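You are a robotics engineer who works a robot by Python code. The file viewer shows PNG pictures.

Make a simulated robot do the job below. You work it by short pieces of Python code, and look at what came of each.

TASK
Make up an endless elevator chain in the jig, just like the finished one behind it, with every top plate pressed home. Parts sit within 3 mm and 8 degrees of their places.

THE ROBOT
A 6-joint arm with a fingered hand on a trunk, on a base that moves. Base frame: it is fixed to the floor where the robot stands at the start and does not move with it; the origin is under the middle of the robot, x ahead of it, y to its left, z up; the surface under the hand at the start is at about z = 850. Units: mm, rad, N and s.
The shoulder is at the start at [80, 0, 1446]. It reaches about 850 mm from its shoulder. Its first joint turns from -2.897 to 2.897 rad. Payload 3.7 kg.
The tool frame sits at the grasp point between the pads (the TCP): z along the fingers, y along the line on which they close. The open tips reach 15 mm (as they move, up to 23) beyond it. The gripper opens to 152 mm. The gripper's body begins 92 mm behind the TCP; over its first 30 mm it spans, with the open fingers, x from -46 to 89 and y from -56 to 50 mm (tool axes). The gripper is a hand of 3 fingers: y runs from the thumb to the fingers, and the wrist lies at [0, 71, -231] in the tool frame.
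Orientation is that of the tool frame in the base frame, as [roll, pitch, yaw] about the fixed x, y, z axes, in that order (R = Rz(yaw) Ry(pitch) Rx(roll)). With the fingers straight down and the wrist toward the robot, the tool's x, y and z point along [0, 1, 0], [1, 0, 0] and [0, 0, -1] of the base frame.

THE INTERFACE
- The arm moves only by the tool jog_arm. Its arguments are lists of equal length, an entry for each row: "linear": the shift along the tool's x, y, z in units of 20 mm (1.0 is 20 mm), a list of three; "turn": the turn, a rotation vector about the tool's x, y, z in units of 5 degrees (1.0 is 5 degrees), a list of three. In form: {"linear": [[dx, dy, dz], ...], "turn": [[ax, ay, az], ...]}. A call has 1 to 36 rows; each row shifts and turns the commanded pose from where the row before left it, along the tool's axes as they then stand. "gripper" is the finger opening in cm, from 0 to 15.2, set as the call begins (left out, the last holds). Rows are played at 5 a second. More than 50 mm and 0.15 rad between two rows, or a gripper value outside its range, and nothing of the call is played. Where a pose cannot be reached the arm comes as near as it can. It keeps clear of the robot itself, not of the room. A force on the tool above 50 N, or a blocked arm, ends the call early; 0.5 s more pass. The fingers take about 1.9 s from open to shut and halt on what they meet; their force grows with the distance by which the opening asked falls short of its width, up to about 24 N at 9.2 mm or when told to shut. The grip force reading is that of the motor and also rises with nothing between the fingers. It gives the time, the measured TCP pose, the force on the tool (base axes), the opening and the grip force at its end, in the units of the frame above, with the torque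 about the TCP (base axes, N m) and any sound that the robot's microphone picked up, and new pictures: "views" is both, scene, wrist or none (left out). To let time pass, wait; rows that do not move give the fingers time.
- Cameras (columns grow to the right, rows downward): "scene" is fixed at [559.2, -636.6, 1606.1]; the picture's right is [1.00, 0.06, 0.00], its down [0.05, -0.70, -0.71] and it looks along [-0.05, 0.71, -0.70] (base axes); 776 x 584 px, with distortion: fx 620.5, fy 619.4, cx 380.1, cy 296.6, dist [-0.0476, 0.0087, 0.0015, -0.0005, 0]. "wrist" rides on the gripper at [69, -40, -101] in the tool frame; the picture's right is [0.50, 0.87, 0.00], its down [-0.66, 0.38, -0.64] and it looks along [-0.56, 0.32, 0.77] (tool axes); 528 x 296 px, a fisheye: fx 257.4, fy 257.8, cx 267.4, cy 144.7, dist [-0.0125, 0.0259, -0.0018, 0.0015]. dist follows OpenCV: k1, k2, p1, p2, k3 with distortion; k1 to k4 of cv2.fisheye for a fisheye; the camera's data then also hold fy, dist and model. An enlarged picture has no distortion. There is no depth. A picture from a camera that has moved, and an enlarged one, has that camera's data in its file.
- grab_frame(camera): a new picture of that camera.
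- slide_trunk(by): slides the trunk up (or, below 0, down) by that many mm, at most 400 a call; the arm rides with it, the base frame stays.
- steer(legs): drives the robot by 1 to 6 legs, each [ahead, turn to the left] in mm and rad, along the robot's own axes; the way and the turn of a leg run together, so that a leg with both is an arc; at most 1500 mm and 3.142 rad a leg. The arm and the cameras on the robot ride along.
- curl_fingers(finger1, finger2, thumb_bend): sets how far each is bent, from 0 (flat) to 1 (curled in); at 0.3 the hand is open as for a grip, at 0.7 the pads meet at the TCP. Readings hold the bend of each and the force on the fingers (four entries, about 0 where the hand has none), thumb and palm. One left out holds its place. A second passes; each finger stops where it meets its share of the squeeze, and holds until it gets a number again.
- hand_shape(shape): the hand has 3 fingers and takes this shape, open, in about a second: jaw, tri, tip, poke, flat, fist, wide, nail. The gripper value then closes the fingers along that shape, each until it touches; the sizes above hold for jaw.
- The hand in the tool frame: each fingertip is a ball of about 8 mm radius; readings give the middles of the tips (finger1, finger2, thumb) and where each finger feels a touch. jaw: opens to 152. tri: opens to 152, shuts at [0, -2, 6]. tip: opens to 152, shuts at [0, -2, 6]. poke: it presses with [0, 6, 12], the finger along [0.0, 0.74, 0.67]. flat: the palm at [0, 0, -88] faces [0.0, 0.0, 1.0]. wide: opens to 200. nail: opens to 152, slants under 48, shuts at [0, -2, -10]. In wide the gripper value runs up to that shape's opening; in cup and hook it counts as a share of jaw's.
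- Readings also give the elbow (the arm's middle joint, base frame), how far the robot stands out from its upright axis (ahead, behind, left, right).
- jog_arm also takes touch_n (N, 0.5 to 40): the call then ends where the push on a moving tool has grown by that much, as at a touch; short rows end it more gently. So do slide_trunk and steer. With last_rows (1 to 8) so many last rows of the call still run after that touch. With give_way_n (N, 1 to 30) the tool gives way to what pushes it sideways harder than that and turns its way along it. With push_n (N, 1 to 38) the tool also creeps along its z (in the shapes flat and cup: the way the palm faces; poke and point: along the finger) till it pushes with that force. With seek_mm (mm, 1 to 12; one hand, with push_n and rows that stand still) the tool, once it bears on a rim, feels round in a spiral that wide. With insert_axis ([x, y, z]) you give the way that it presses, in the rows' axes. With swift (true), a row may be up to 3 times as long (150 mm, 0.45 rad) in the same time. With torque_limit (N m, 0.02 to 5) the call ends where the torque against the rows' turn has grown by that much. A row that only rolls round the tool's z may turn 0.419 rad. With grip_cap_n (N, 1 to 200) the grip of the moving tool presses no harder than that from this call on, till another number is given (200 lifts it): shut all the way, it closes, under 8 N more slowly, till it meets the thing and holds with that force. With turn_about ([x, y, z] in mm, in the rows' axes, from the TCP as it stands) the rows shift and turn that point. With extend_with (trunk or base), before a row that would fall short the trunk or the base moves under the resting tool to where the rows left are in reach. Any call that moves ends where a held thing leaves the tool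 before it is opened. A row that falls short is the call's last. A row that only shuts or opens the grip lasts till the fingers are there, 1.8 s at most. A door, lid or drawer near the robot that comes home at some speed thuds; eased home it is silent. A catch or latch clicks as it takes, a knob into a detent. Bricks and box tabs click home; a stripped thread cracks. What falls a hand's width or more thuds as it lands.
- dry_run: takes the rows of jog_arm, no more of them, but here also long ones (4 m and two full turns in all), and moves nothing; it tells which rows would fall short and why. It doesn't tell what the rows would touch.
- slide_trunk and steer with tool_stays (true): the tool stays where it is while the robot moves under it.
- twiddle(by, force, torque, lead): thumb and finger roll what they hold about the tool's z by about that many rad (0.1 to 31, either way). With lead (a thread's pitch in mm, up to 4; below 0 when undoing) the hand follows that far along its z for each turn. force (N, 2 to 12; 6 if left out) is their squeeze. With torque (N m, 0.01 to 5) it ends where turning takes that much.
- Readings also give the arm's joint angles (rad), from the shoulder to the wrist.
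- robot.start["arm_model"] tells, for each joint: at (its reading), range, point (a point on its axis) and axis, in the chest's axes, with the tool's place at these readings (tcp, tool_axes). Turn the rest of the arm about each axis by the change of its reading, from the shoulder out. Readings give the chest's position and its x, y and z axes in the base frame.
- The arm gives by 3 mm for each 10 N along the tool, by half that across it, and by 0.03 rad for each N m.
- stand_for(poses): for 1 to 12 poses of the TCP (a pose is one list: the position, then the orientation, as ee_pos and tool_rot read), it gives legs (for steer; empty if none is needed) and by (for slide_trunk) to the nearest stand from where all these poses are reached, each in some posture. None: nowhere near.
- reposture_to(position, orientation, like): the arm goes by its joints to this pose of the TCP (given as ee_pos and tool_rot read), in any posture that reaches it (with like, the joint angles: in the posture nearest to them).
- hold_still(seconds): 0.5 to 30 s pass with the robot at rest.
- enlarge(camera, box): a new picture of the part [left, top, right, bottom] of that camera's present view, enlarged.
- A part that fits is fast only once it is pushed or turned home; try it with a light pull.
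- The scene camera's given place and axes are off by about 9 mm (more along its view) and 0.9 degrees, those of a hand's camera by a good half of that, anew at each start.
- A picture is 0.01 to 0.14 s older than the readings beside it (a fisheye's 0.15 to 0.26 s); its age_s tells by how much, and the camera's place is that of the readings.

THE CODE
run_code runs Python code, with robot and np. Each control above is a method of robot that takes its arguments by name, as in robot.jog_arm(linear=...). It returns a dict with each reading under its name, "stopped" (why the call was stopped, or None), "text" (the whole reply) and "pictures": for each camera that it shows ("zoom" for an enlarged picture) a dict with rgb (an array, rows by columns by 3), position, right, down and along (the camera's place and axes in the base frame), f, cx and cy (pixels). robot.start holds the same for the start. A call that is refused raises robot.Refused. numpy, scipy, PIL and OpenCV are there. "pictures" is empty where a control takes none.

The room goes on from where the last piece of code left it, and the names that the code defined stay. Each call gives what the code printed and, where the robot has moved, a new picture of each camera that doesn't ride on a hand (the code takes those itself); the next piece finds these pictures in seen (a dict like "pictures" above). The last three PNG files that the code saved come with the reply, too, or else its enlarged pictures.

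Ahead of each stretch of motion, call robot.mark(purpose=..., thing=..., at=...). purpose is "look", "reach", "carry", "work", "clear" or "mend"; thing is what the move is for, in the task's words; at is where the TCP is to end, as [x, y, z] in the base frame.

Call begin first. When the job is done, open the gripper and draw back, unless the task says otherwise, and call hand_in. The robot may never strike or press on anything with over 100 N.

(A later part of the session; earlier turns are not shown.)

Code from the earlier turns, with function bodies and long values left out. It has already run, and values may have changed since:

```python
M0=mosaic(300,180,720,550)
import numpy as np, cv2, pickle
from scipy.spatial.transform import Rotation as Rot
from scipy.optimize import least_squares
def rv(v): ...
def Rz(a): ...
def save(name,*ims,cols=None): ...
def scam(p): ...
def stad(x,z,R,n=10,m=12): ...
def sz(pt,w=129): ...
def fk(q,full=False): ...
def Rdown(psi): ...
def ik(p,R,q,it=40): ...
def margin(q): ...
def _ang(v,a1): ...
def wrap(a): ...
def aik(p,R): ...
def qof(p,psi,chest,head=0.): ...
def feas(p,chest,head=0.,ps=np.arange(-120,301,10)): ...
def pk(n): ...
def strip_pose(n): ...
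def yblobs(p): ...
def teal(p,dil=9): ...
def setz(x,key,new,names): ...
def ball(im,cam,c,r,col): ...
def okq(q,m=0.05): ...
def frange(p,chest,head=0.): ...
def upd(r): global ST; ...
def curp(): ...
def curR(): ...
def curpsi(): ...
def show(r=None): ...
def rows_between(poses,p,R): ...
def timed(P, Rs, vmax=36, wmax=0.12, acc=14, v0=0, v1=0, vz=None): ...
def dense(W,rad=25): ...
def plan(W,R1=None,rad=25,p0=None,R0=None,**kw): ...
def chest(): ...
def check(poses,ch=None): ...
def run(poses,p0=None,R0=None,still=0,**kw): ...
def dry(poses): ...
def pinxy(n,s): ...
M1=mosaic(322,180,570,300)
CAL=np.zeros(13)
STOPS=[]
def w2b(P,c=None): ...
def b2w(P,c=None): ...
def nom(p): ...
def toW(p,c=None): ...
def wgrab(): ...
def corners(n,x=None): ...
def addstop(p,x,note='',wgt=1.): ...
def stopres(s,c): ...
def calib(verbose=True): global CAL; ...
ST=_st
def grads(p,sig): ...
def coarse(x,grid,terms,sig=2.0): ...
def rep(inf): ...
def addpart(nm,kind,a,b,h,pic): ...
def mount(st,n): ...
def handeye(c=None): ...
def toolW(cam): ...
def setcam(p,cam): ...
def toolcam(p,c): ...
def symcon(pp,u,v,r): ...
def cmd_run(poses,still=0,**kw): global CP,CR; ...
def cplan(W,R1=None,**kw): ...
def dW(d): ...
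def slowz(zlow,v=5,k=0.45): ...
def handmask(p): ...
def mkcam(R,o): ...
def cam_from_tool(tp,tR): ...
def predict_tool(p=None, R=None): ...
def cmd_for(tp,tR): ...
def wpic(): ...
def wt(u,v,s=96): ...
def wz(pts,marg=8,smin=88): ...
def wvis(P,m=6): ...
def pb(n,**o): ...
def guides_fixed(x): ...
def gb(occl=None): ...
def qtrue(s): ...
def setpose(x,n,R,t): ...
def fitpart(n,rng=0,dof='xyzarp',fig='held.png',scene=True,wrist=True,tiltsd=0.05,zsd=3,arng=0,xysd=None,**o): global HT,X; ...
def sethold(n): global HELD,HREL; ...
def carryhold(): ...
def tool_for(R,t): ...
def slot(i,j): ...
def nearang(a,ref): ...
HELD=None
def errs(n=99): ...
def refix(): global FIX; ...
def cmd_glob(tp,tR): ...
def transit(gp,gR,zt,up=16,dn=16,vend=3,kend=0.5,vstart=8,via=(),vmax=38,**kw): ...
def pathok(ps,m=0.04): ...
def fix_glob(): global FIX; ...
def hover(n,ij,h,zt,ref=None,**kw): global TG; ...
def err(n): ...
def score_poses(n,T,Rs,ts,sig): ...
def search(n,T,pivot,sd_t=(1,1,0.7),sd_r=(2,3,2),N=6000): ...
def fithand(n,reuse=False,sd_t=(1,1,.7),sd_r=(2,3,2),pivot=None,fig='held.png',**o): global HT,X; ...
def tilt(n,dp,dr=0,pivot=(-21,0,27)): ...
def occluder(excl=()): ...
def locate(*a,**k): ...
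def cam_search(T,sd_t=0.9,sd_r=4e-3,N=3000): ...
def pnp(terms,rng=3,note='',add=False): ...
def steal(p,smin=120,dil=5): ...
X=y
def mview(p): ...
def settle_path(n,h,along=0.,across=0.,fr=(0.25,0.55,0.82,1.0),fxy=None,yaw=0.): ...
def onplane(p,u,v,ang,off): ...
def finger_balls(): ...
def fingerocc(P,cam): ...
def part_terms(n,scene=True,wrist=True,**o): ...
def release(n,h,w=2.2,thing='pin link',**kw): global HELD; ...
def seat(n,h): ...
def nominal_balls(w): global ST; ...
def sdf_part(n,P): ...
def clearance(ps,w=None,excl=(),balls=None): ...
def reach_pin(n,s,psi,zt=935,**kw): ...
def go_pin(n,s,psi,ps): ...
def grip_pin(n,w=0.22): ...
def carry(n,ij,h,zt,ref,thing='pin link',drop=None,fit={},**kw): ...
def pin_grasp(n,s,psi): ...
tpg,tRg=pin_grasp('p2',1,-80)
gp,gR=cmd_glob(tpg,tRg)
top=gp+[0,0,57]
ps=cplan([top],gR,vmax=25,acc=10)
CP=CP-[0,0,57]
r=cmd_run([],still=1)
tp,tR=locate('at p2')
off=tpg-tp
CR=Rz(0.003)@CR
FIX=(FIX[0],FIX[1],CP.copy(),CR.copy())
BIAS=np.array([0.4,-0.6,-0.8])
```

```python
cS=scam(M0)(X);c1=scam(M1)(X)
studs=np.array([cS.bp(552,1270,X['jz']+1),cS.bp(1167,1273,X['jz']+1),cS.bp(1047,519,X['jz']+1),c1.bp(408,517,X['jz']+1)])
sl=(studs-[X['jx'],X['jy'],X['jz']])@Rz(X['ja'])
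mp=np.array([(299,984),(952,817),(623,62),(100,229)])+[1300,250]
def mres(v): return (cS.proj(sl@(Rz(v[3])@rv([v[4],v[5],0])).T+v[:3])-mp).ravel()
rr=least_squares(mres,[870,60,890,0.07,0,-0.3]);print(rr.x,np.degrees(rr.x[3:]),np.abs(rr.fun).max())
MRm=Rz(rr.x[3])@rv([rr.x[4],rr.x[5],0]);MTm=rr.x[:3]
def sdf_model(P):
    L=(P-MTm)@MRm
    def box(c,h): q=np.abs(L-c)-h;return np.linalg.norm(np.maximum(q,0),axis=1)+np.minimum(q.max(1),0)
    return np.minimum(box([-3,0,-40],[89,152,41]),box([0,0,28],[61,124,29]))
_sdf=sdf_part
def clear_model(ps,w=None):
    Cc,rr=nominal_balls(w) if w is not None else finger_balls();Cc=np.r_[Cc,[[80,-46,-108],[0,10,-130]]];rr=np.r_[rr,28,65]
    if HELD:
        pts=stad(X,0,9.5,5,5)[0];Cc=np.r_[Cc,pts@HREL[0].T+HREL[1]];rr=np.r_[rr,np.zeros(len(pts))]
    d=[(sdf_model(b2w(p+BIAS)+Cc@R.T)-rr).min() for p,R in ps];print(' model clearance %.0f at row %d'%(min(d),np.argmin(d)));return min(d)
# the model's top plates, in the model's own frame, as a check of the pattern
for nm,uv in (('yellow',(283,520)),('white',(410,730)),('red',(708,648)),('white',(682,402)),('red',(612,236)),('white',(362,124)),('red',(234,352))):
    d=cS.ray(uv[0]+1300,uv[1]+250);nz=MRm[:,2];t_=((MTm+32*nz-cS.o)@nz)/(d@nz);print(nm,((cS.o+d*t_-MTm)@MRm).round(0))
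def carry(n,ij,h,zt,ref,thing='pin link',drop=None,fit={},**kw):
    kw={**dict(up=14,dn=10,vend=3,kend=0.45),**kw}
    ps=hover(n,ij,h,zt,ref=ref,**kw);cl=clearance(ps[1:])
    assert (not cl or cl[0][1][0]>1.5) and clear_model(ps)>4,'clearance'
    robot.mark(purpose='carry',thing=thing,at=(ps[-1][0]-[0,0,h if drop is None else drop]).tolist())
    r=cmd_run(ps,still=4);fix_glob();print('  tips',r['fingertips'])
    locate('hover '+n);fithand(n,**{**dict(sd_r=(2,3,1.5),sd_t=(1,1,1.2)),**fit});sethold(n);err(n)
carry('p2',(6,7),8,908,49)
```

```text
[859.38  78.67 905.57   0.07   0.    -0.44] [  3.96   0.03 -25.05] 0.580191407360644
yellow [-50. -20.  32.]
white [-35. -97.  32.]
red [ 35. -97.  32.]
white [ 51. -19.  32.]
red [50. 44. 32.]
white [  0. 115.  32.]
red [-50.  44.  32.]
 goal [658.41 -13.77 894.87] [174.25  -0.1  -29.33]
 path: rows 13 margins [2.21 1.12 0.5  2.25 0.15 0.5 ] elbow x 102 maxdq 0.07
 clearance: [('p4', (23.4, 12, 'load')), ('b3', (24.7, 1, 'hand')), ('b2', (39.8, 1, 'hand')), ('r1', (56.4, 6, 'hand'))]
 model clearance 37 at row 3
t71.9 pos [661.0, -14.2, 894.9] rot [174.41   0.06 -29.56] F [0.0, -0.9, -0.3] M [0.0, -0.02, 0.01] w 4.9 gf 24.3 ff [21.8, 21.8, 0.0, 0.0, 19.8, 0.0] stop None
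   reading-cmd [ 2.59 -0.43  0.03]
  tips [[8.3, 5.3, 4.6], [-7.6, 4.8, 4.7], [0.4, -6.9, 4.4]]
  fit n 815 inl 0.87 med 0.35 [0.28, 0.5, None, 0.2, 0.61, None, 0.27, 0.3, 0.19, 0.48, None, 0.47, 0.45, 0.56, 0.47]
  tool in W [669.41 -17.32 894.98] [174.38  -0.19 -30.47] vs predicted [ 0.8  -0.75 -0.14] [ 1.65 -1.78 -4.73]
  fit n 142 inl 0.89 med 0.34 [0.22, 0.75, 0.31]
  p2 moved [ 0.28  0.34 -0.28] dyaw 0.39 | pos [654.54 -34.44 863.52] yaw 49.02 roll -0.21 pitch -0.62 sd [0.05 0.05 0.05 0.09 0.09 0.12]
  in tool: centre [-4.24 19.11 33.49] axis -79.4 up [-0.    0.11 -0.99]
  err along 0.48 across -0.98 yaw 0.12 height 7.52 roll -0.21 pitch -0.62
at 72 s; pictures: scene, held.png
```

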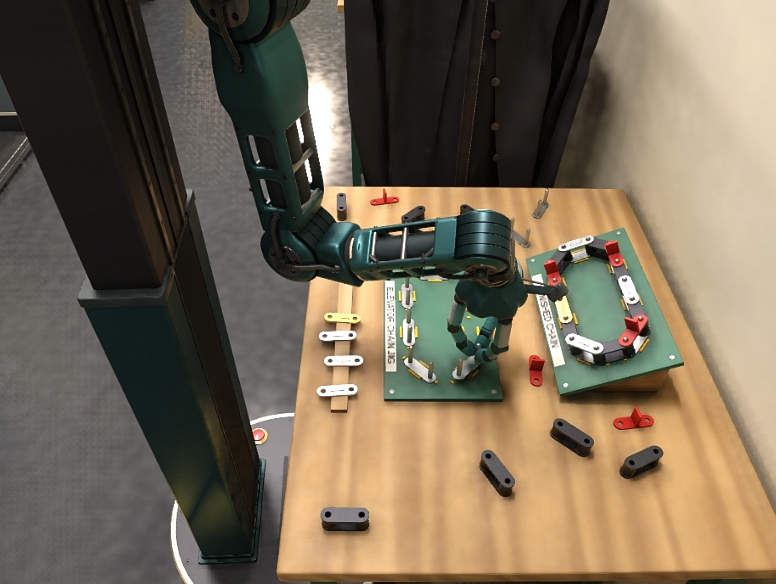

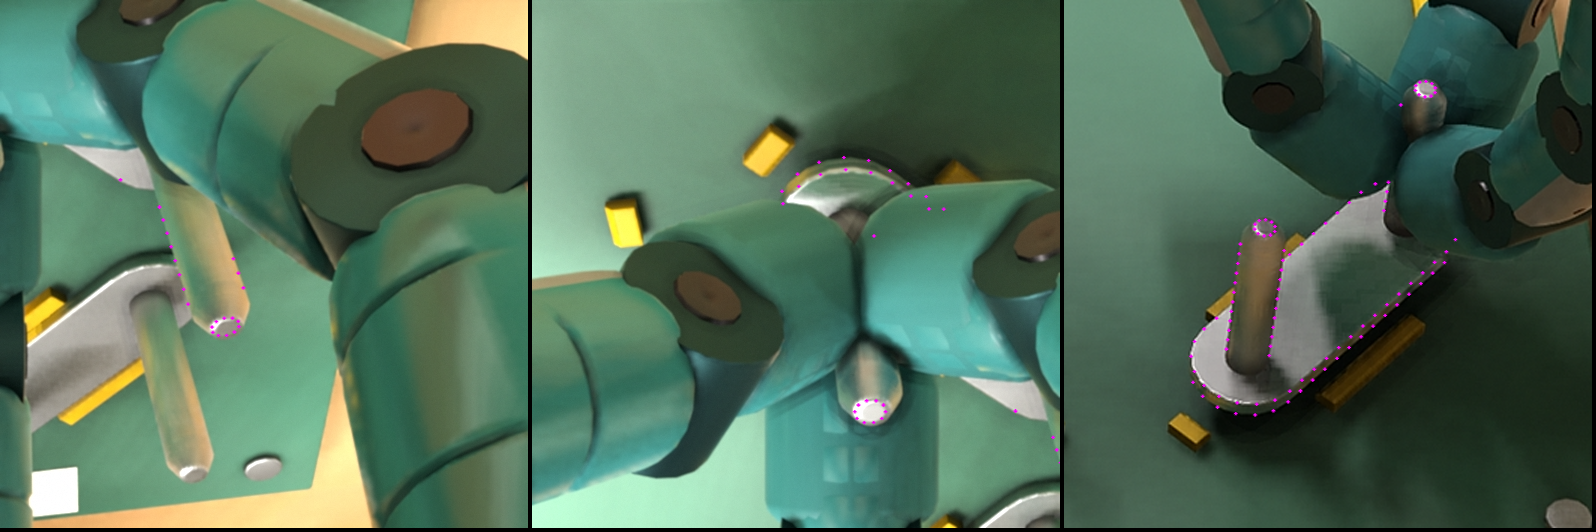

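```python
def errv(n):
    c,a=TG;e=np.array([X[n+'x'],X[n+'y']])-c;u=np.array([np.cos(a),np.sin(a)])
    return e@u,e@[-u[1],u[0]],X[n+'z']-X['jz']
def set_pin(n,along=0.):
    ps=settle_path(n,0.1,along=along,fr=(0.12,0.35,0.58,0.8,1.0),fxy=(0.55,1,1,1,1));r=cmd_run(ps,still=1)
    locate('down '+n);fithand(n,sd_r=(1.5,1.5,1),sd_t=(.6,.6,.6));sethold(n);err(n)
    e=errv(n)
    if abs(e[0])<0.8 and abs(e[1])<0.8 and e[2]<1.2: release(n,0);return True
    return False
set_pin('p2',along=0.1)
```

```text
t73.6 pos [660.3, -14.5, 886.9] rot [173.61   0.17 -29.56] F [0.5, 0.0, 0.3] M [0.0, -0.02, 0.01] w 5.4 gf 24.4 ff [21.8, 21.9, 0.0, 0.0, 19.2, 0.1] stop None
   reading-cmd [ 2.53 -1.22 -0.39]
  fit n 777 inl 0.87 med 0.36 [0.2, 0.51, None, 0.1, 0.71, None, 0.39, 0.27, 0.06, 0.65, None, 0.37, 0.54, 0.55, 0.27]
  tool in W [669.34 -16.62 886.92] [173.72   0.03 -30.49] vs predicted [ 0.58  0.19 -0.4 ] [-2.31 -0.73  1.63]
  fit n 142 inl 0.78 med 0.44 [0.42, 0.77, 0.44]
  p2 moved [0.03 0.02 0.23] dyaw -0.10 | pos [654.21 -33.98 855.96] yaw 48.89 roll -0.12 pitch 0.21 sd [0.06 0.08 0.07 0.11 0.13 0.15]
  in tool: centre [-4.23 19.11 33.25] axis -79.3 up [-0.    0.11 -0.99]
  err along 0.61 across -0.42 yaw -0.01 height -0.04 roll -0.12 pitch 0.21
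t74.8 pos [660.3, -14.4, 886.8] rot [173.61   0.17 -29.56] F [0.5, 0.7, 0.4] M [0.0, -0.01, 0.0] w 22.5 gf 0.0 ff [0.1, 0.0, 0.0, 0.1, 0.1, 0.0] stop None
   reading-cmd [ 2.53 -1.12 -0.49]
  fit n 877 inl 0.87 med 0.37 [0.23, 0.5, None, 0.15, 0.8, None, 0.23, 0.31, 0.18, 0.5, 0.58, None, 0.47, 0.53, 0.32]
  tool in W [669.48 -16.51 886.76] [173.71   0.05 -30.45] vs predicted [ 0.14  0.12 -0.16] [0.09 0.36 0.68]
  fit n 215 inl 0.87 med 0.32 [0.3, 0.25, 0.35]
  p2 moved [0.78 0.16 0.14] dyaw -0.34 | pos [654.27 -34.01 856.14] yaw 48.56 roll -0.00 pitch -0.23 sd [0.03 0.03 0.04 0.04 0.07 0.09]
  err along 0.63 across -0.49 yaw -0.34 height 0.14 roll -0.00 pitch -0.23
at 75 s; pictures: scene, held.png
```

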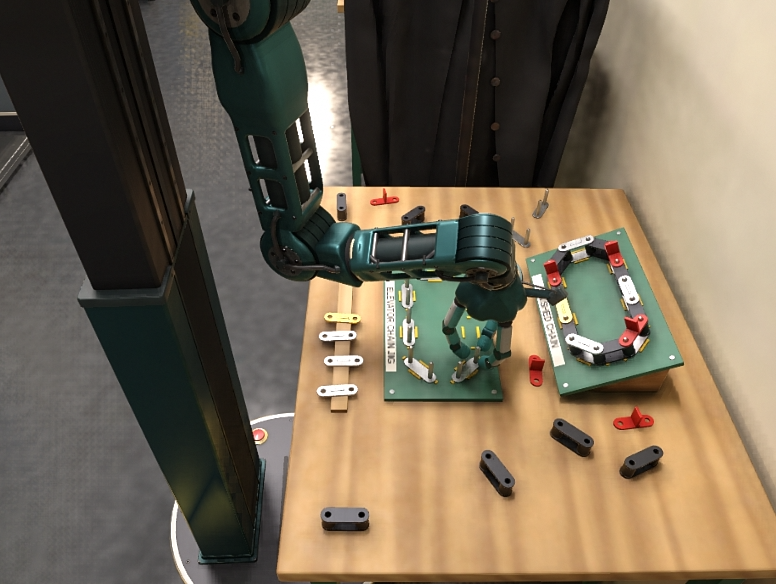

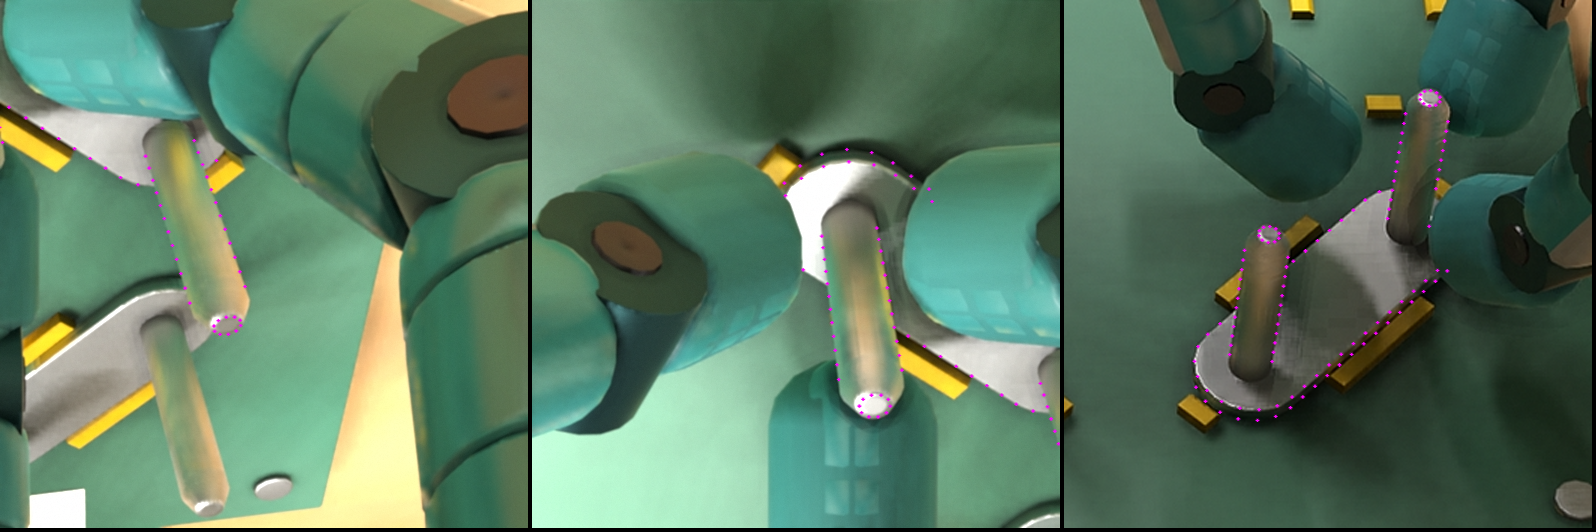

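```python
seat('p2',0);BIAS=np.array([1.3,-0.9,-0.8])
ps=reach_pin('p6',-1,10,zt=936);assert clear_model(ps,22)>10
off=go_pin('p6',-1,10,ps)
if np.linalg.norm(off[:2])<1.4: grip_pin('p6')
```

```text
path: rows 17 margins [2.42 1.12 0.41 2.24 0.06 0.78] elbow x 103 maxdq 0.13
 clearance: [('p6', (4.9, 16, 'hand')), ('p2', (5.2, 1, 'hand')), ('b6', (27.2, 17, 'hand')), ('p4', (37.0, 1, 'hand'))]
 model clearance 11 at row 8
t78.5 pos [735.8, 321.4, 881.3] rot [175.9   0.   10.6] F [0.3, 0.9, 0.6] M [-0.02, -0.01, 0.0] w 22.6 gf 0.0 ff [0.0, 0.1, 0.1, 0.1, 0.0, 0.0] stop None
   reading-cmd [ 3.08 -0.84 -0.29]
  fit n 117 inl 0.77 med 0.30 [0.34, 1.06, None, 0.17]
  tool in W [749.94 320.99 883.22] [176.12  -0.02   9.59] vs predicted [ 0.23 -0.39  1.64] [ 2.04  0.02 -7.14]
  off [-0.23  0.39 -1.64]
t79.8 pos [736.0, 321.5, 881.2] rot [175.9   0.   10.6] F [0.3, 0.1, -0.9] M [0.02, -0.04, -0.02] w 2.9 gf 24.4 ff [12.5, 12.7, 0.0, 0.1, 11.5, 0.0] stop None
   reading-cmd [ 3.28 -0.74 -0.39]
  tips [[8.5, 4.0, 5.9], [-9.4, 4.7, 5.2], [-0.6, -6.2, 5.1]]
  fit n 32 inl 0.94 med 0.14 [0.14]
  tool in W [751.11 321.54 882.03] [176.12  -0.12   9.56] vs predicted [ 1.18  0.55 -1.18] [ 0.35 -1.81 -0.58]
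  fit n 144 inl 0.81 med 0.41 [0.74, 0.9, 0.29]
  p6 moved [-0.71  0.32 -0.5 ] dyaw 1.07 | pos [762.67 302.79 847.24] yaw -50.67 roll 0.06 pitch 0.82 sd [0.06 0.09 0.05 0.13 0.15 0.15]
  in tool: centre [ 8.21 18.   36.11] axis 60.1 up [ 0.01  0.08 -1.  ]
at 80 s; pictures: scene, held.png
```

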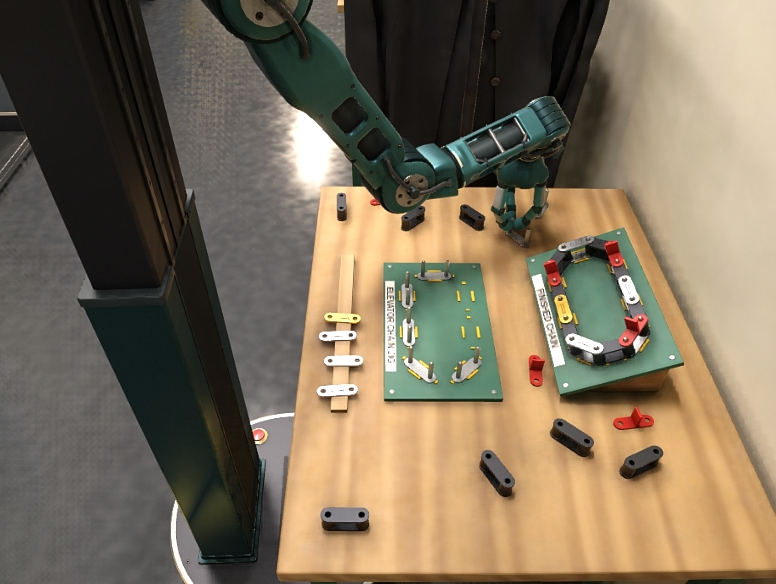

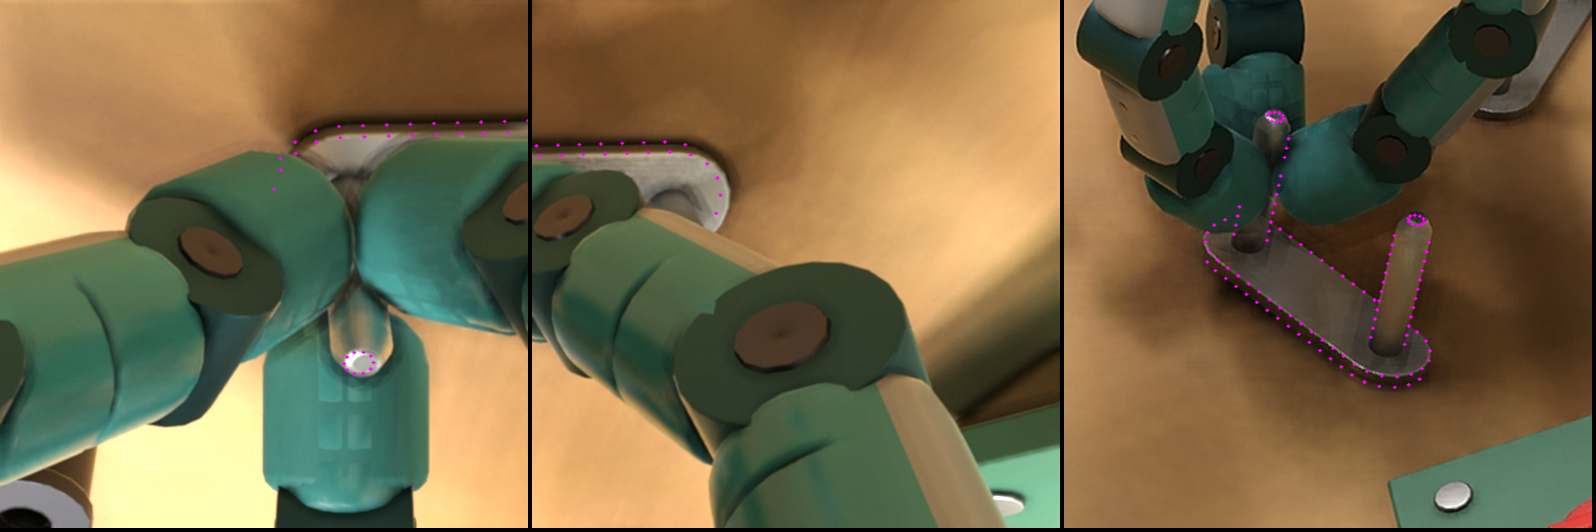

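```python
del STOPS[-2:]
tilt('p6',1.0,0.6,pivot=(-21,0,28));sethold('p6')
carry('p6',(8,9),8,914,-86)
```

```text
in tool: centre [ 8.22 17.4  36.43] axis 60.1 up [ 0.01  0.1  -0.99]
 goal [652.16  68.79 898.18] [174.22  -0.41 -24.99]
 path: rows 13 margins [2.43 1.07 0.42 2.28 0.24 0.75] elbow x 88 maxdq 0.14
 clearance: [('p2', (23.3, 12, 'load')), ('b6', (31.8, 1, 'hand')), ('p1', (43.1, 6, 'hand')), ('p7', (60.7, 1, 'hand'))]
 model clearance 13 at row 3
t83.7 pos [652.8, 67.0, 895.3] rot [174.06  -0.57 -24.92] F [-0.2, -0.5, -0.2] M [0.01, 0.02, 0.0] w 2.9 gf 17.0 ff [15.2, 16.7, 0.1, 0.1, 12.4, 0.1] stop None
   reading-cmd [ 0.64 -1.79 -2.88]
  tips [[8.5, 4.0, 5.2], [-9.4, 4.7, 5.2], [0.7, -5.9, 4.7]]
  fit n 600 inl 0.85 med 0.32 [0.15, None, 0.6, 0.12, 0.39, 0.83, 0.3, 0.33, 0.28, 0.57, 0.31, 0.47, 0.39]
  tool in W [663.38  66.26 896.22] [174.17  -0.71 -25.8 ] vs predicted [-1.07 -0.35 -2.2 ] [-2.47 -3.72  1.04]
  fit n 137 inl 0.84 med 0.43 [0.57, 0.43, 0.37]
  p6 moved [-1.11 -1.14  2.53] dyaw -1.96 | pos [660.91  42.45 864.38] yaw -87.99 roll -0.44 pitch 0.01 sd [0.04 0.09 0.06 0.09 0.12 0.15]
  in tool: centre [ 7.74 19.16 34.06] axis 62.1 up [ 0.02  0.1  -0.99]
  err along 1.43 across -2.14 yaw -1.90 height 8.38 roll -0.44 pitch 0.01
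at 84 s; pictures: scene, held.png
```

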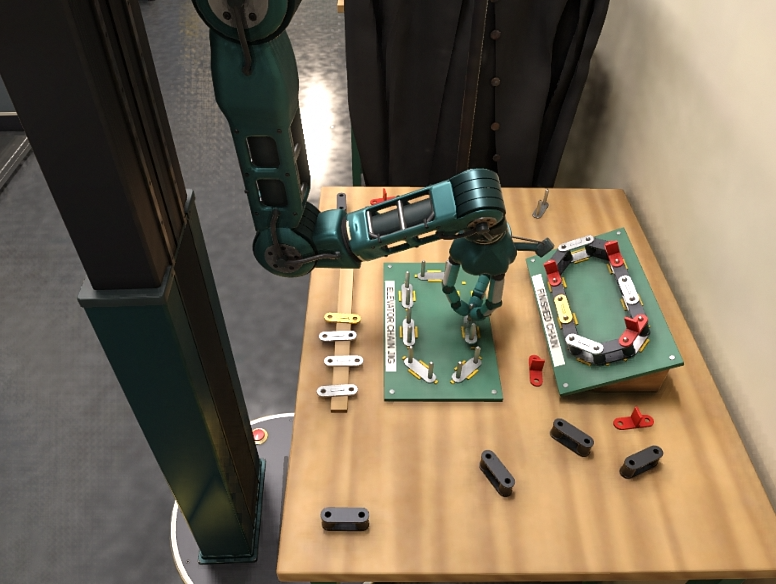

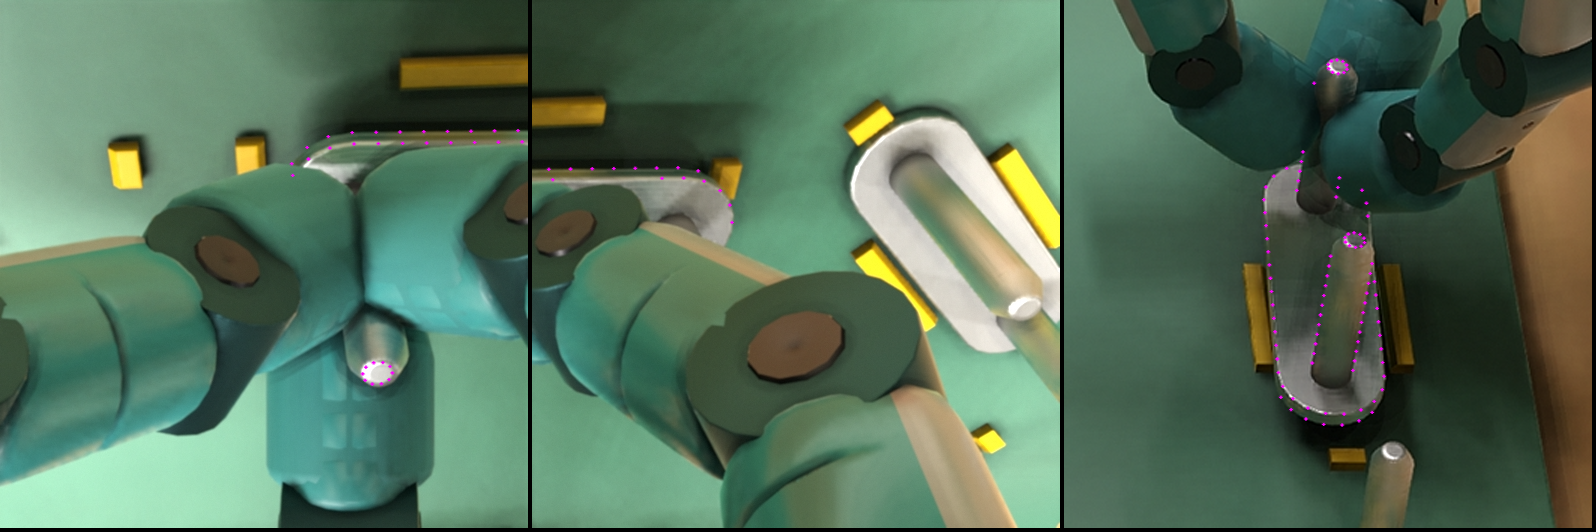

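```python
def low_pin(n,h=4.2):
    ps=settle_path(n,h,fr=(0.3,0.7,1.0),fxy=(0.45,0.85,1));r=cmd_run(ps,still=2)
    locate('low '+n);fithand(n,sd_r=(1.2,1.2,1),sd_t=(.6,.6,.6));sethold(n);err(n)
def finish_pin(n):
    ps=settle_path(n,0.1,fr=(0.15,0.55,1.0),fxy=(1,1,1));r=cmd_run(ps,still=1)
    locate('down '+n);fithand(n,sd_r=(1.2,1.2,1),sd_t=(.5,.5,.5));sethold(n);err(n)
    e=errv(n)
    if abs(e[0])<0.8 and abs(e[1])<0.8 and e[2]<1.2: release(n,0);return True
    return False
low_pin('p6')
e=errv('p6')
if abs(e[0])<1.2 and abs(e[1])<1.2: print(finish_pin('p6'))
```

```text
t85.2 pos [653.8, 68.7, 892.1] rot [174.35  -0.97 -23.55] F [-0.2, 0.9, -0.3] M [-0.06, 0.0, -0.01] w 2.9 gf 16.5 ff [15.2, 16.8, 0.1, 0.0, 12.7, 0.1] stop None
   reading-cmd [ 0.68 -1.72 -1.96]
  fit n 554 inl 0.86 med 0.33 [0.14, 0.54, 0.99, 0.25, 0.42, 0.18, None, 0.65, None, 0.34, 0.35, 0.53, 0.23, 0.65]
  tool in W [665.   67.8 893.1] [174.42  -1.16 -24.33] vs predicted [ 0.62 -0.1   1.04] [ 0.33 -1.22 -7.48]
  fit n 135 inl 0.79 med 0.41 [0.4, 0.26, 0.41]
  p6 moved [-0.18 -0.15 -0.05] dyaw 0.01 | pos [663.24  43.8  861.18] yaw -86.51 roll -0.13 pitch -0.33 sd [0.04 0.09 0.06 0.09 0.11 0.14]
  in tool: centre [ 7.64 19.36 34.12] axis 62.1 up [ 0.02  0.09 -1.  ]
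  err along 0.24 across 0.28 yaw -0.42 height 5.18 roll -0.13 pitch -0.33
t86.5 pos [656.0, 69.6, 889.3] rot [174.92  -0.86 -22.63] F [0.3, 0.5, -0.1] M [-0.01, 0.0, 0.0] w 3.2 gf 16.7 ff [15.4, 17.3, 0.0, 0.0, 12.7, 0.1] stop None
   reading-cmd [ 3.41 -0.86  0.13]
  fit n 498 inl 0.88 med 0.30 [0.09, 0.56, 1.06, 0.17, 0.34, 0.06, 0.16, None, 0.61, None, 0.32, 0.3, 0.16, 0.4]
  tool in W [664.87  67.63 888.63] [174.8   -0.9  -23.52] vs predicted [ 0.4  -0.21  0.47] [1.98 3.33 6.99]
  fit n 130 inl 0.81 med 0.51 [0.53, 0.51, 0.48]
  p6 moved [-0.03 -0.09 -0.27] dyaw -0.10 | pos [663.38  43.77 856.25] yaw -85.79 roll -0.43 pitch 0.08 sd [0.06 0.1  0.08 0.13 0.16 0.16]
  in tool: centre [ 7.65 19.43 34.4 ] axis 62.2 up [ 0.02  0.09 -1.  ]
  err along 0.29 across 0.42 yaw 0.30 height 0.25 roll -0.43 pitch 0.08
t87.9 pos [656.0, 69.6, 889.5] rot [174.92  -0.86 -22.63] F [0.2, -0.2, 1.5] M [0.0, 0.02, -0.01] w 22.1 gf 0.0 ff [0.0, 0.1, 0.0, 0.0, 0.1, 0.0] stop None
   reading-cmd [ 3.41 -0.86  0.33]
  fit n 542 inl 0.84 med 0.30 [0.33, 0.14, None, 0.57, None, 0.33, 0.13, 0.38, 0.49, 0.19, 0.35, 0.21, 0.21, 0.42]
  tool in W [664.86  67.49 888.51] [174.86  -0.88 -23.56] vs predicted [-0.01 -0.14 -0.11] [ 1.12 -0.17 -0.66]
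  fit n 155 inl 0.87 med 0.25 [0.46, None, 0.21]
  p6 moved [ 0.45 -0.62 -0.05] dyaw -0.06 | pos [663.39  43.4  855.95] yaw -86.15 roll 0.12 pitch -0.02 sd [0.02 0.03 0.04 0.04 0.07 0.06]
  err along 0.65 across 0.41 yaw -0.06 height -0.05 roll 0.12 pitch -0.02
True
at 88 s; pictures: scene, held.png
```

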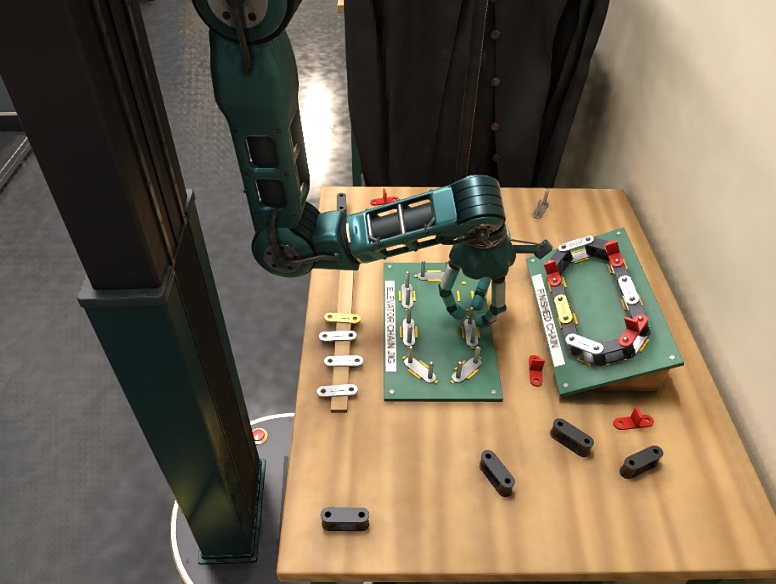

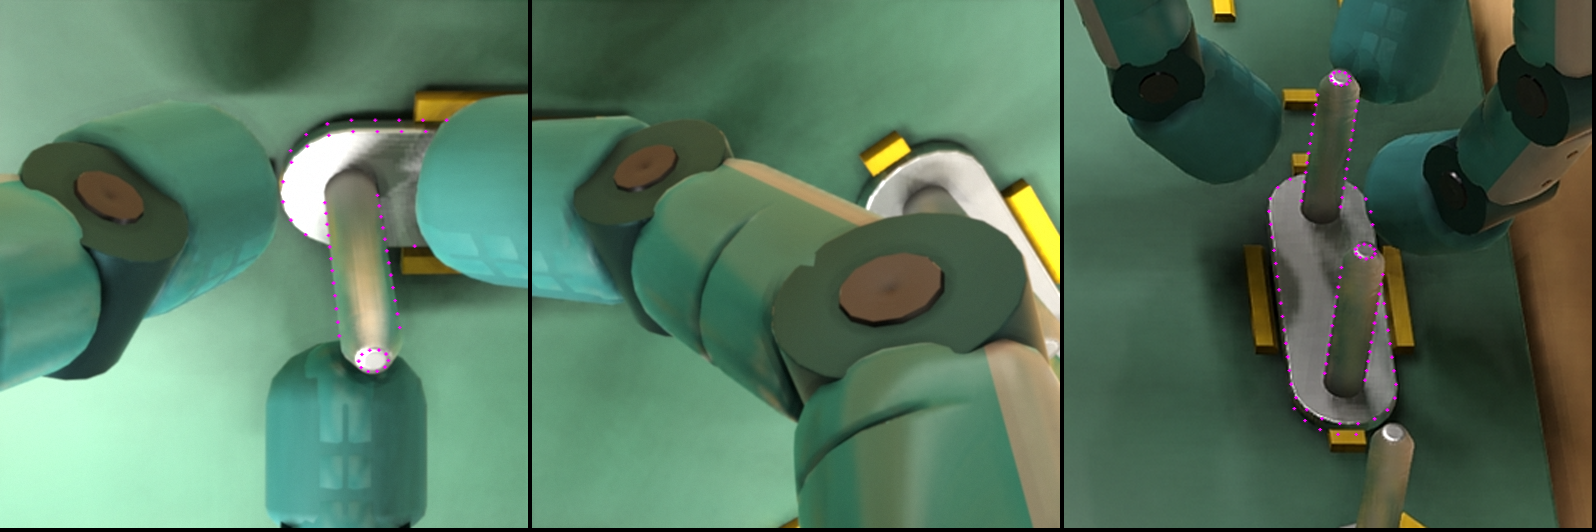

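```python
seat('p6',0)
ps=reach_pin('p7',1,-33,zt=938);assert clear_model(ps,22)>8
robot.mark(purpose='reach',thing='pin link',at=ps[-1][0].tolist())
r=cmd_run(ps,still=2);fix_glob()
tp,tR=locate('at p7',fig='loc.png',maxd=330,add=False);off=pin_grasp('p7',1,-33)[0]-tp;print('off',off)
```

```text
path: rows 18 margins [2.3  1.07 0.36 2.29 0.16 0.21] elbow x 87 maxdq 0.24
 clearance: [('p6', (3.4, 1, 'hand')), ('p7', (4.9, 17, 'hand')), ('p2', (46.6, 1, 'hand')), ('p3', (53.0, 1, 'hand'))]
 model clearance 14 at row 6
t92.0 pos [812.4, 420.2, 880.5] rot [176.01  -0.11 -32.09] F [0.3, 0.3, -0.4] M [0.0, -0.02, 0.01] w 22.1 gf 0.0 ff [0.0, 0.1, 0.0, 0.0, 0.0, 0.0] stop None
   reading-cmd [ 3.25 -0.51 -1.09]
  fit n 541 inl 0.91 med 0.26 [0.18, 0.27, 0.19, 0.52, None, 0.24, 0.44]
  tool in W [830.17 419.43 880.9 ] [175.91  -0.23 -32.8 ] vs predicted [ 1.76 -0.25 -0.67] [-3.51 -2.42  3.44]
off [-1.76  0.25  0.67]
at 92 s; pictures: scene, loc.png
```

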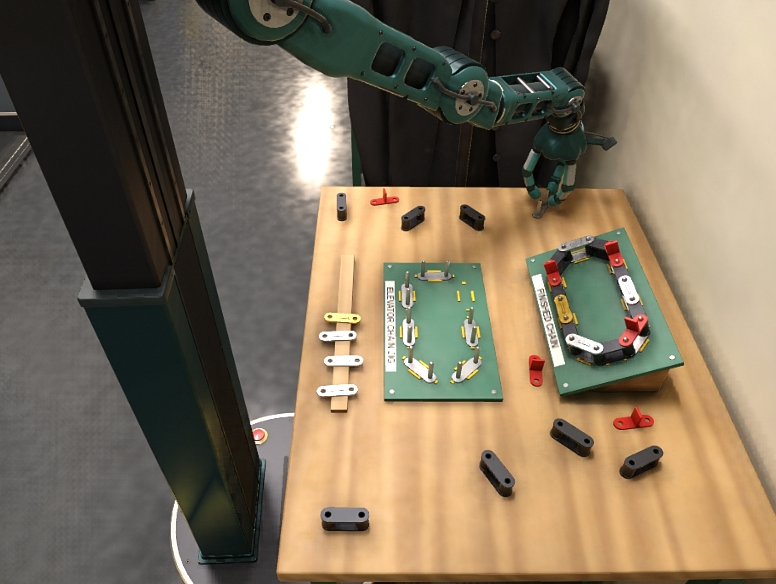

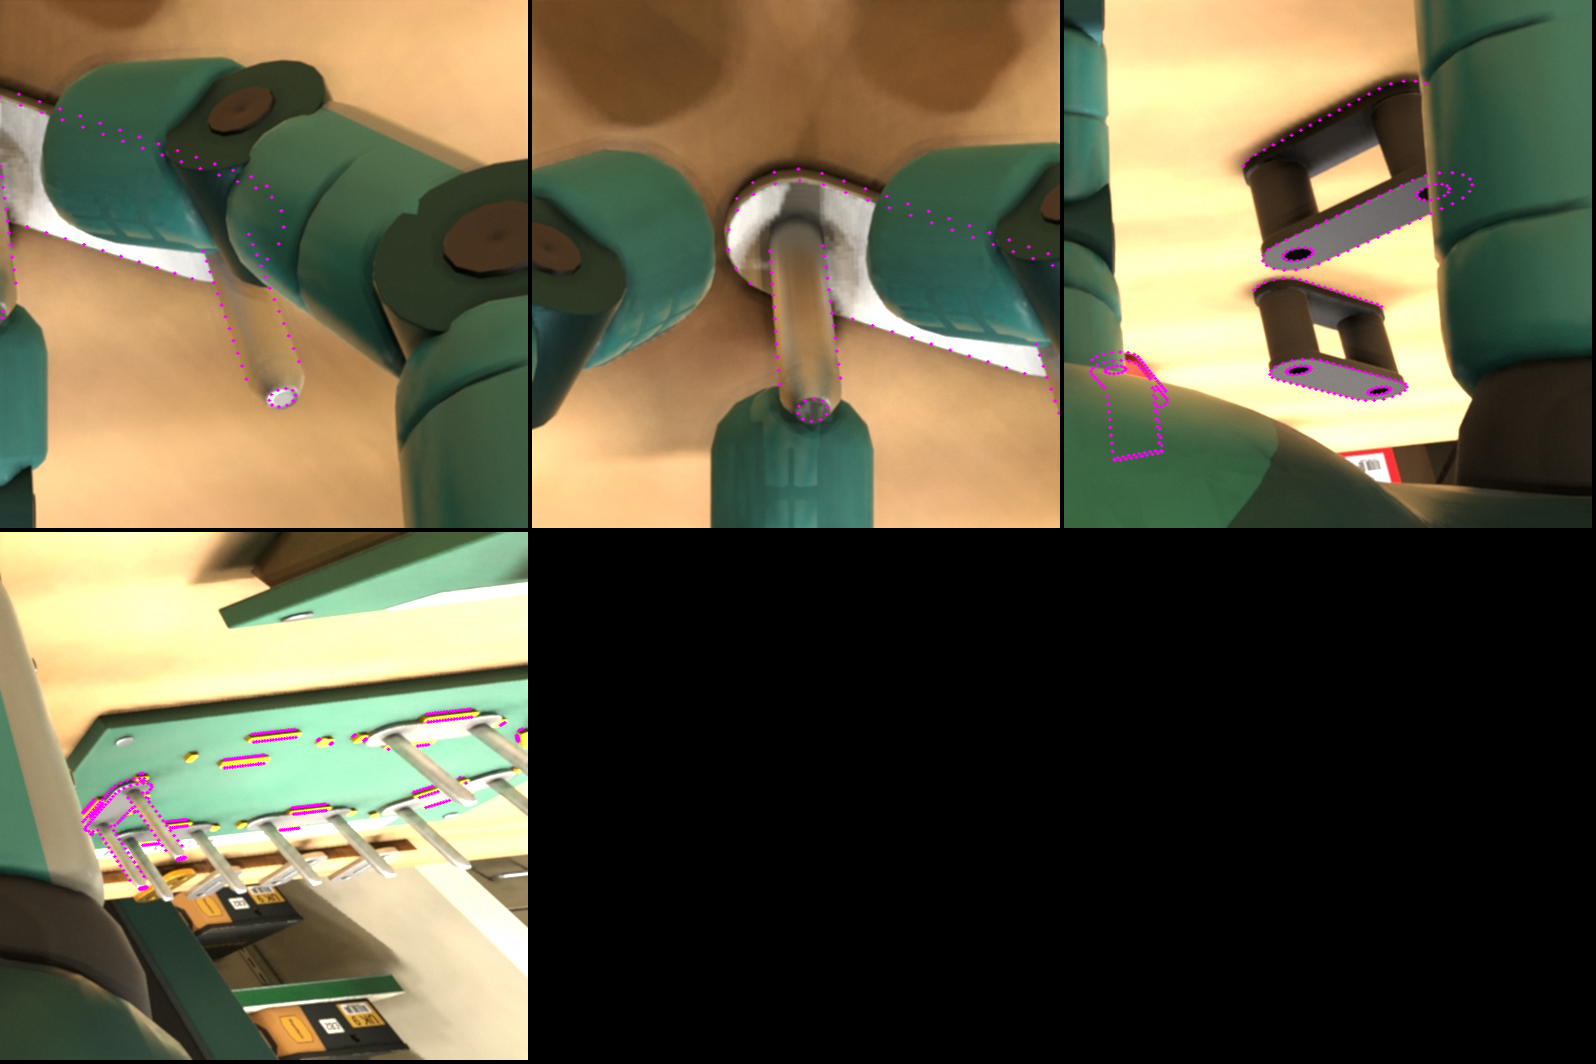

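```python
d=dW(off);r=cmd_run([(CP+d,CR)])
r=cmd_run([],still=1,gripper=0.22);print(r['fingertips'])
locate('p7 gripped',excl=['p7'],maxd=330,add=False);fithand('p7',sd_t=(1.2,1.2,.5),sd_r=(1.5,1.5,2),fig='a.png');sethold('p7')
if r['grasp_force']>8: carry('p7',(10,11),8,914,94)
```

```text
t92.6 pos [809.9, 419.2, 879.8] rot [175.9   -0.11 -32.09] F [-0.1, 0.6, 0.1] M [-0.01, -0.01, -0.01] w 22.1 gf 0.0 ff [0.0, 0.0, 0.0, 0.0, 0.1, 0.0] stop None
   reading-cmd [ 2.49 -1.73 -2.46]
t94.0 pos [810.2, 419.3, 879.7] rot [175.9   -0.11 -32.09] F [-0.5, 0.2, -0.3] M [0.01, -0.01, 0.0] w 3.1 gf 23.7 ff [21.6, 20.1, 0.0, 0.1, 18.9, 0.0] stop None
   reading-cmd [ 2.79 -1.63 -2.56]
[[9.1, 5.8, 5.3], [-5.5, 3.3, 6.3], [-0.5, -9.2, 4.4]]
  fit n 400 inl 0.93 med 0.22 [0.17, 0.19, None, 0.2, 0.37]
  tool in W [827.55 418.69 880.82] [175.9   -0.22 -32.8 ] vs predicted [-0.87 -0.99 -0.75] [-0.01  0.03  0.03]
  fit n 106 inl 0.83 med 0.36 [None, 0.56, 0.35]
  p7 moved [-0.09 -1.28  0.62] dyaw -1.24 | pos [817.96 397.31 848.36] yaw 62.64 roll 0.92 pitch 0.95 sd [0.06 0.11 0.07 0.11 0.16 0.16]
  in tool: centre [ 3.4  20.79 34.05] axis -95.5 up [ 0.02  0.05 -1.  ]
 goal [640.43 151.15 896.65] [176.96  -1.01  -0.68]
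 path: rows 14 margins [2.29 1.11 0.47 2.22 0.19 0.23] elbow x 99 maxdq 0.27
 clearance: [('p1', (18.9, 13, 'hand')), ('p6', (23.9, 13, 'load')), ('b6', (50.3, 5, 'hand')), ('p5', (61.1, 13, 'hand'))]
 model clearance 29 at row 7
t96.1 pos [711.6, 261.3, 912.1] rot [176.99  -0.63 -13.06] F [0.5, 0.1, -0.3] M [0.01, 0.05, 0.01] w 0.0 gf 15.9 ff [0.1, 0.0, 0.0, 0.1, 0.0, 0.0] stop stopped in row 9: the held thing left the tool; the commanded pose is now the measured one
   TEXT: ["joints allow a turn about the tool's z of: [0.524, -0.873]", 'trunk travel left (down, up): [-750.0, 90.0]', 'stopped in row 9: the held thing left the tool; the commanded pose is now the measured one']
   reading-cmd [0. 0. 0.]
  tips [[7.8, 4.0, 8.4], [-4.2, 2.1, 6.3], [0.0, -8.7, 6.8]]
  fit n 104 inl 0.59 med 0.69 [0.68, 0.87, 0.44, None]
  tool in W [726.82 259.96 911.59] [176.68  -1.16  -1.65] vs predicted [-0.6  -0.2  -0.83] [-4.4  -1.9  -1.87]
  fit n 26 inl 0.65 med 0.62 [None, 0.71, 0.62]
  p7 moved [ 3.13 -5.76  1.71] dyaw 0.02 | pos [733.37 231.37 880.58] yaw 93.82 roll -2.14 pitch 7.15 sd [0.25 0.55 0.3  0.42 0.5  0.75]
  in tool: centre [ 6.73 26.54 32.74] axis -95.4 up [-0.03 -0.06 -1.  ]
  err along 98.64 across -83.02 yaw -0.09 height 24.58 roll -2.14 pitch 7.15
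at 96 s; pictures: scene, a.png, held.png
```

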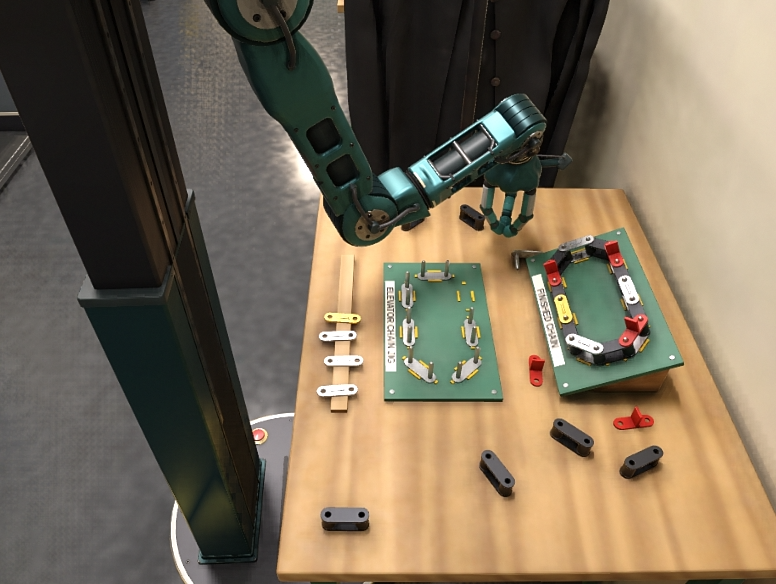

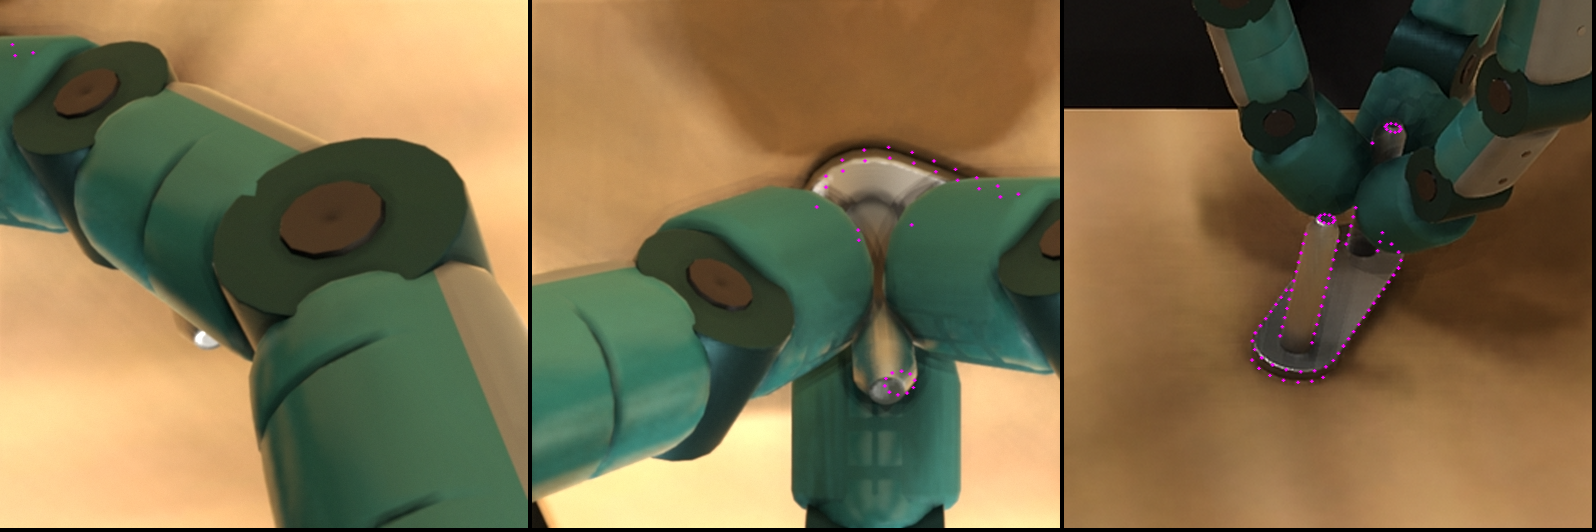

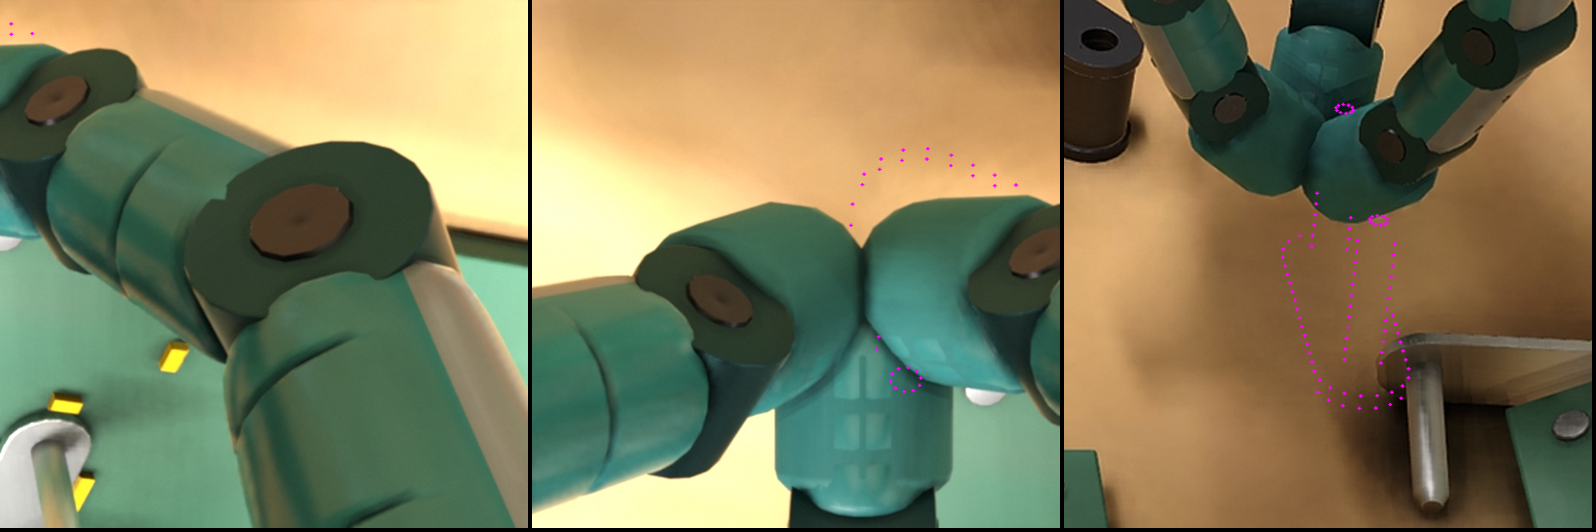

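```python
print(ST['text'])
HELD=None;del STOPS[-1:]
sA=sz([755,240,860],129);sB=sz([755,240,860],70)
w=wgrab()
save('a.png',sA['rgb'],sB['rgb']);save('b.png',cv2.resize(w['rgb'],None,fx=3,fy=3,interpolation=cv2.INTER_CUBIC))
```

```text
clock: 96.1
ee_pos: [711.6, 261.3, 912.1]
tool_rot: [3.089, -0.011, -0.228]
contact_force: [0.5, 0.1, -0.3]
moment: [0.01, 0.05, 0.01]
grip_width: 0.0
grasp_force: 15.9
shape: jaw
bend: [0.69, 0.71, 0.7]
finger forces: [0.1, 0.0, 0.0, 0.1, 0.0, 0.0]
fingertips: [[7.8, 4.0, 8.4], [-4.2, 2.1, 6.3], [0.0, -8.7, 6.8]]
joint angles: [-0.36, 0.237, 0.0, 1.784, 0.463, -1.553, 2.393]
elbow: [474.9, 86.6, 1068.0]
joints allow a turn about the tool's z of: [0.524, -0.873]
trunk travel left (down, up): [-750.0, 90.0]
robot x, y, heading: [290.9, 17.9, 0.135]
stands out: [556.0, 268.0, 304.0, 304.0]
chest position: [295.7, 21.4, 1389.1]
chest axes: [[0.991, 0.1342, -0.0016], [-0.1342, 0.991, -0.0016], [0.0013, 0.0018, 1.0]]
stopped in row 9: the held thing left the tool; the commanded pose is now the measured one
at 96 s; pictures: a.png, b.png
```

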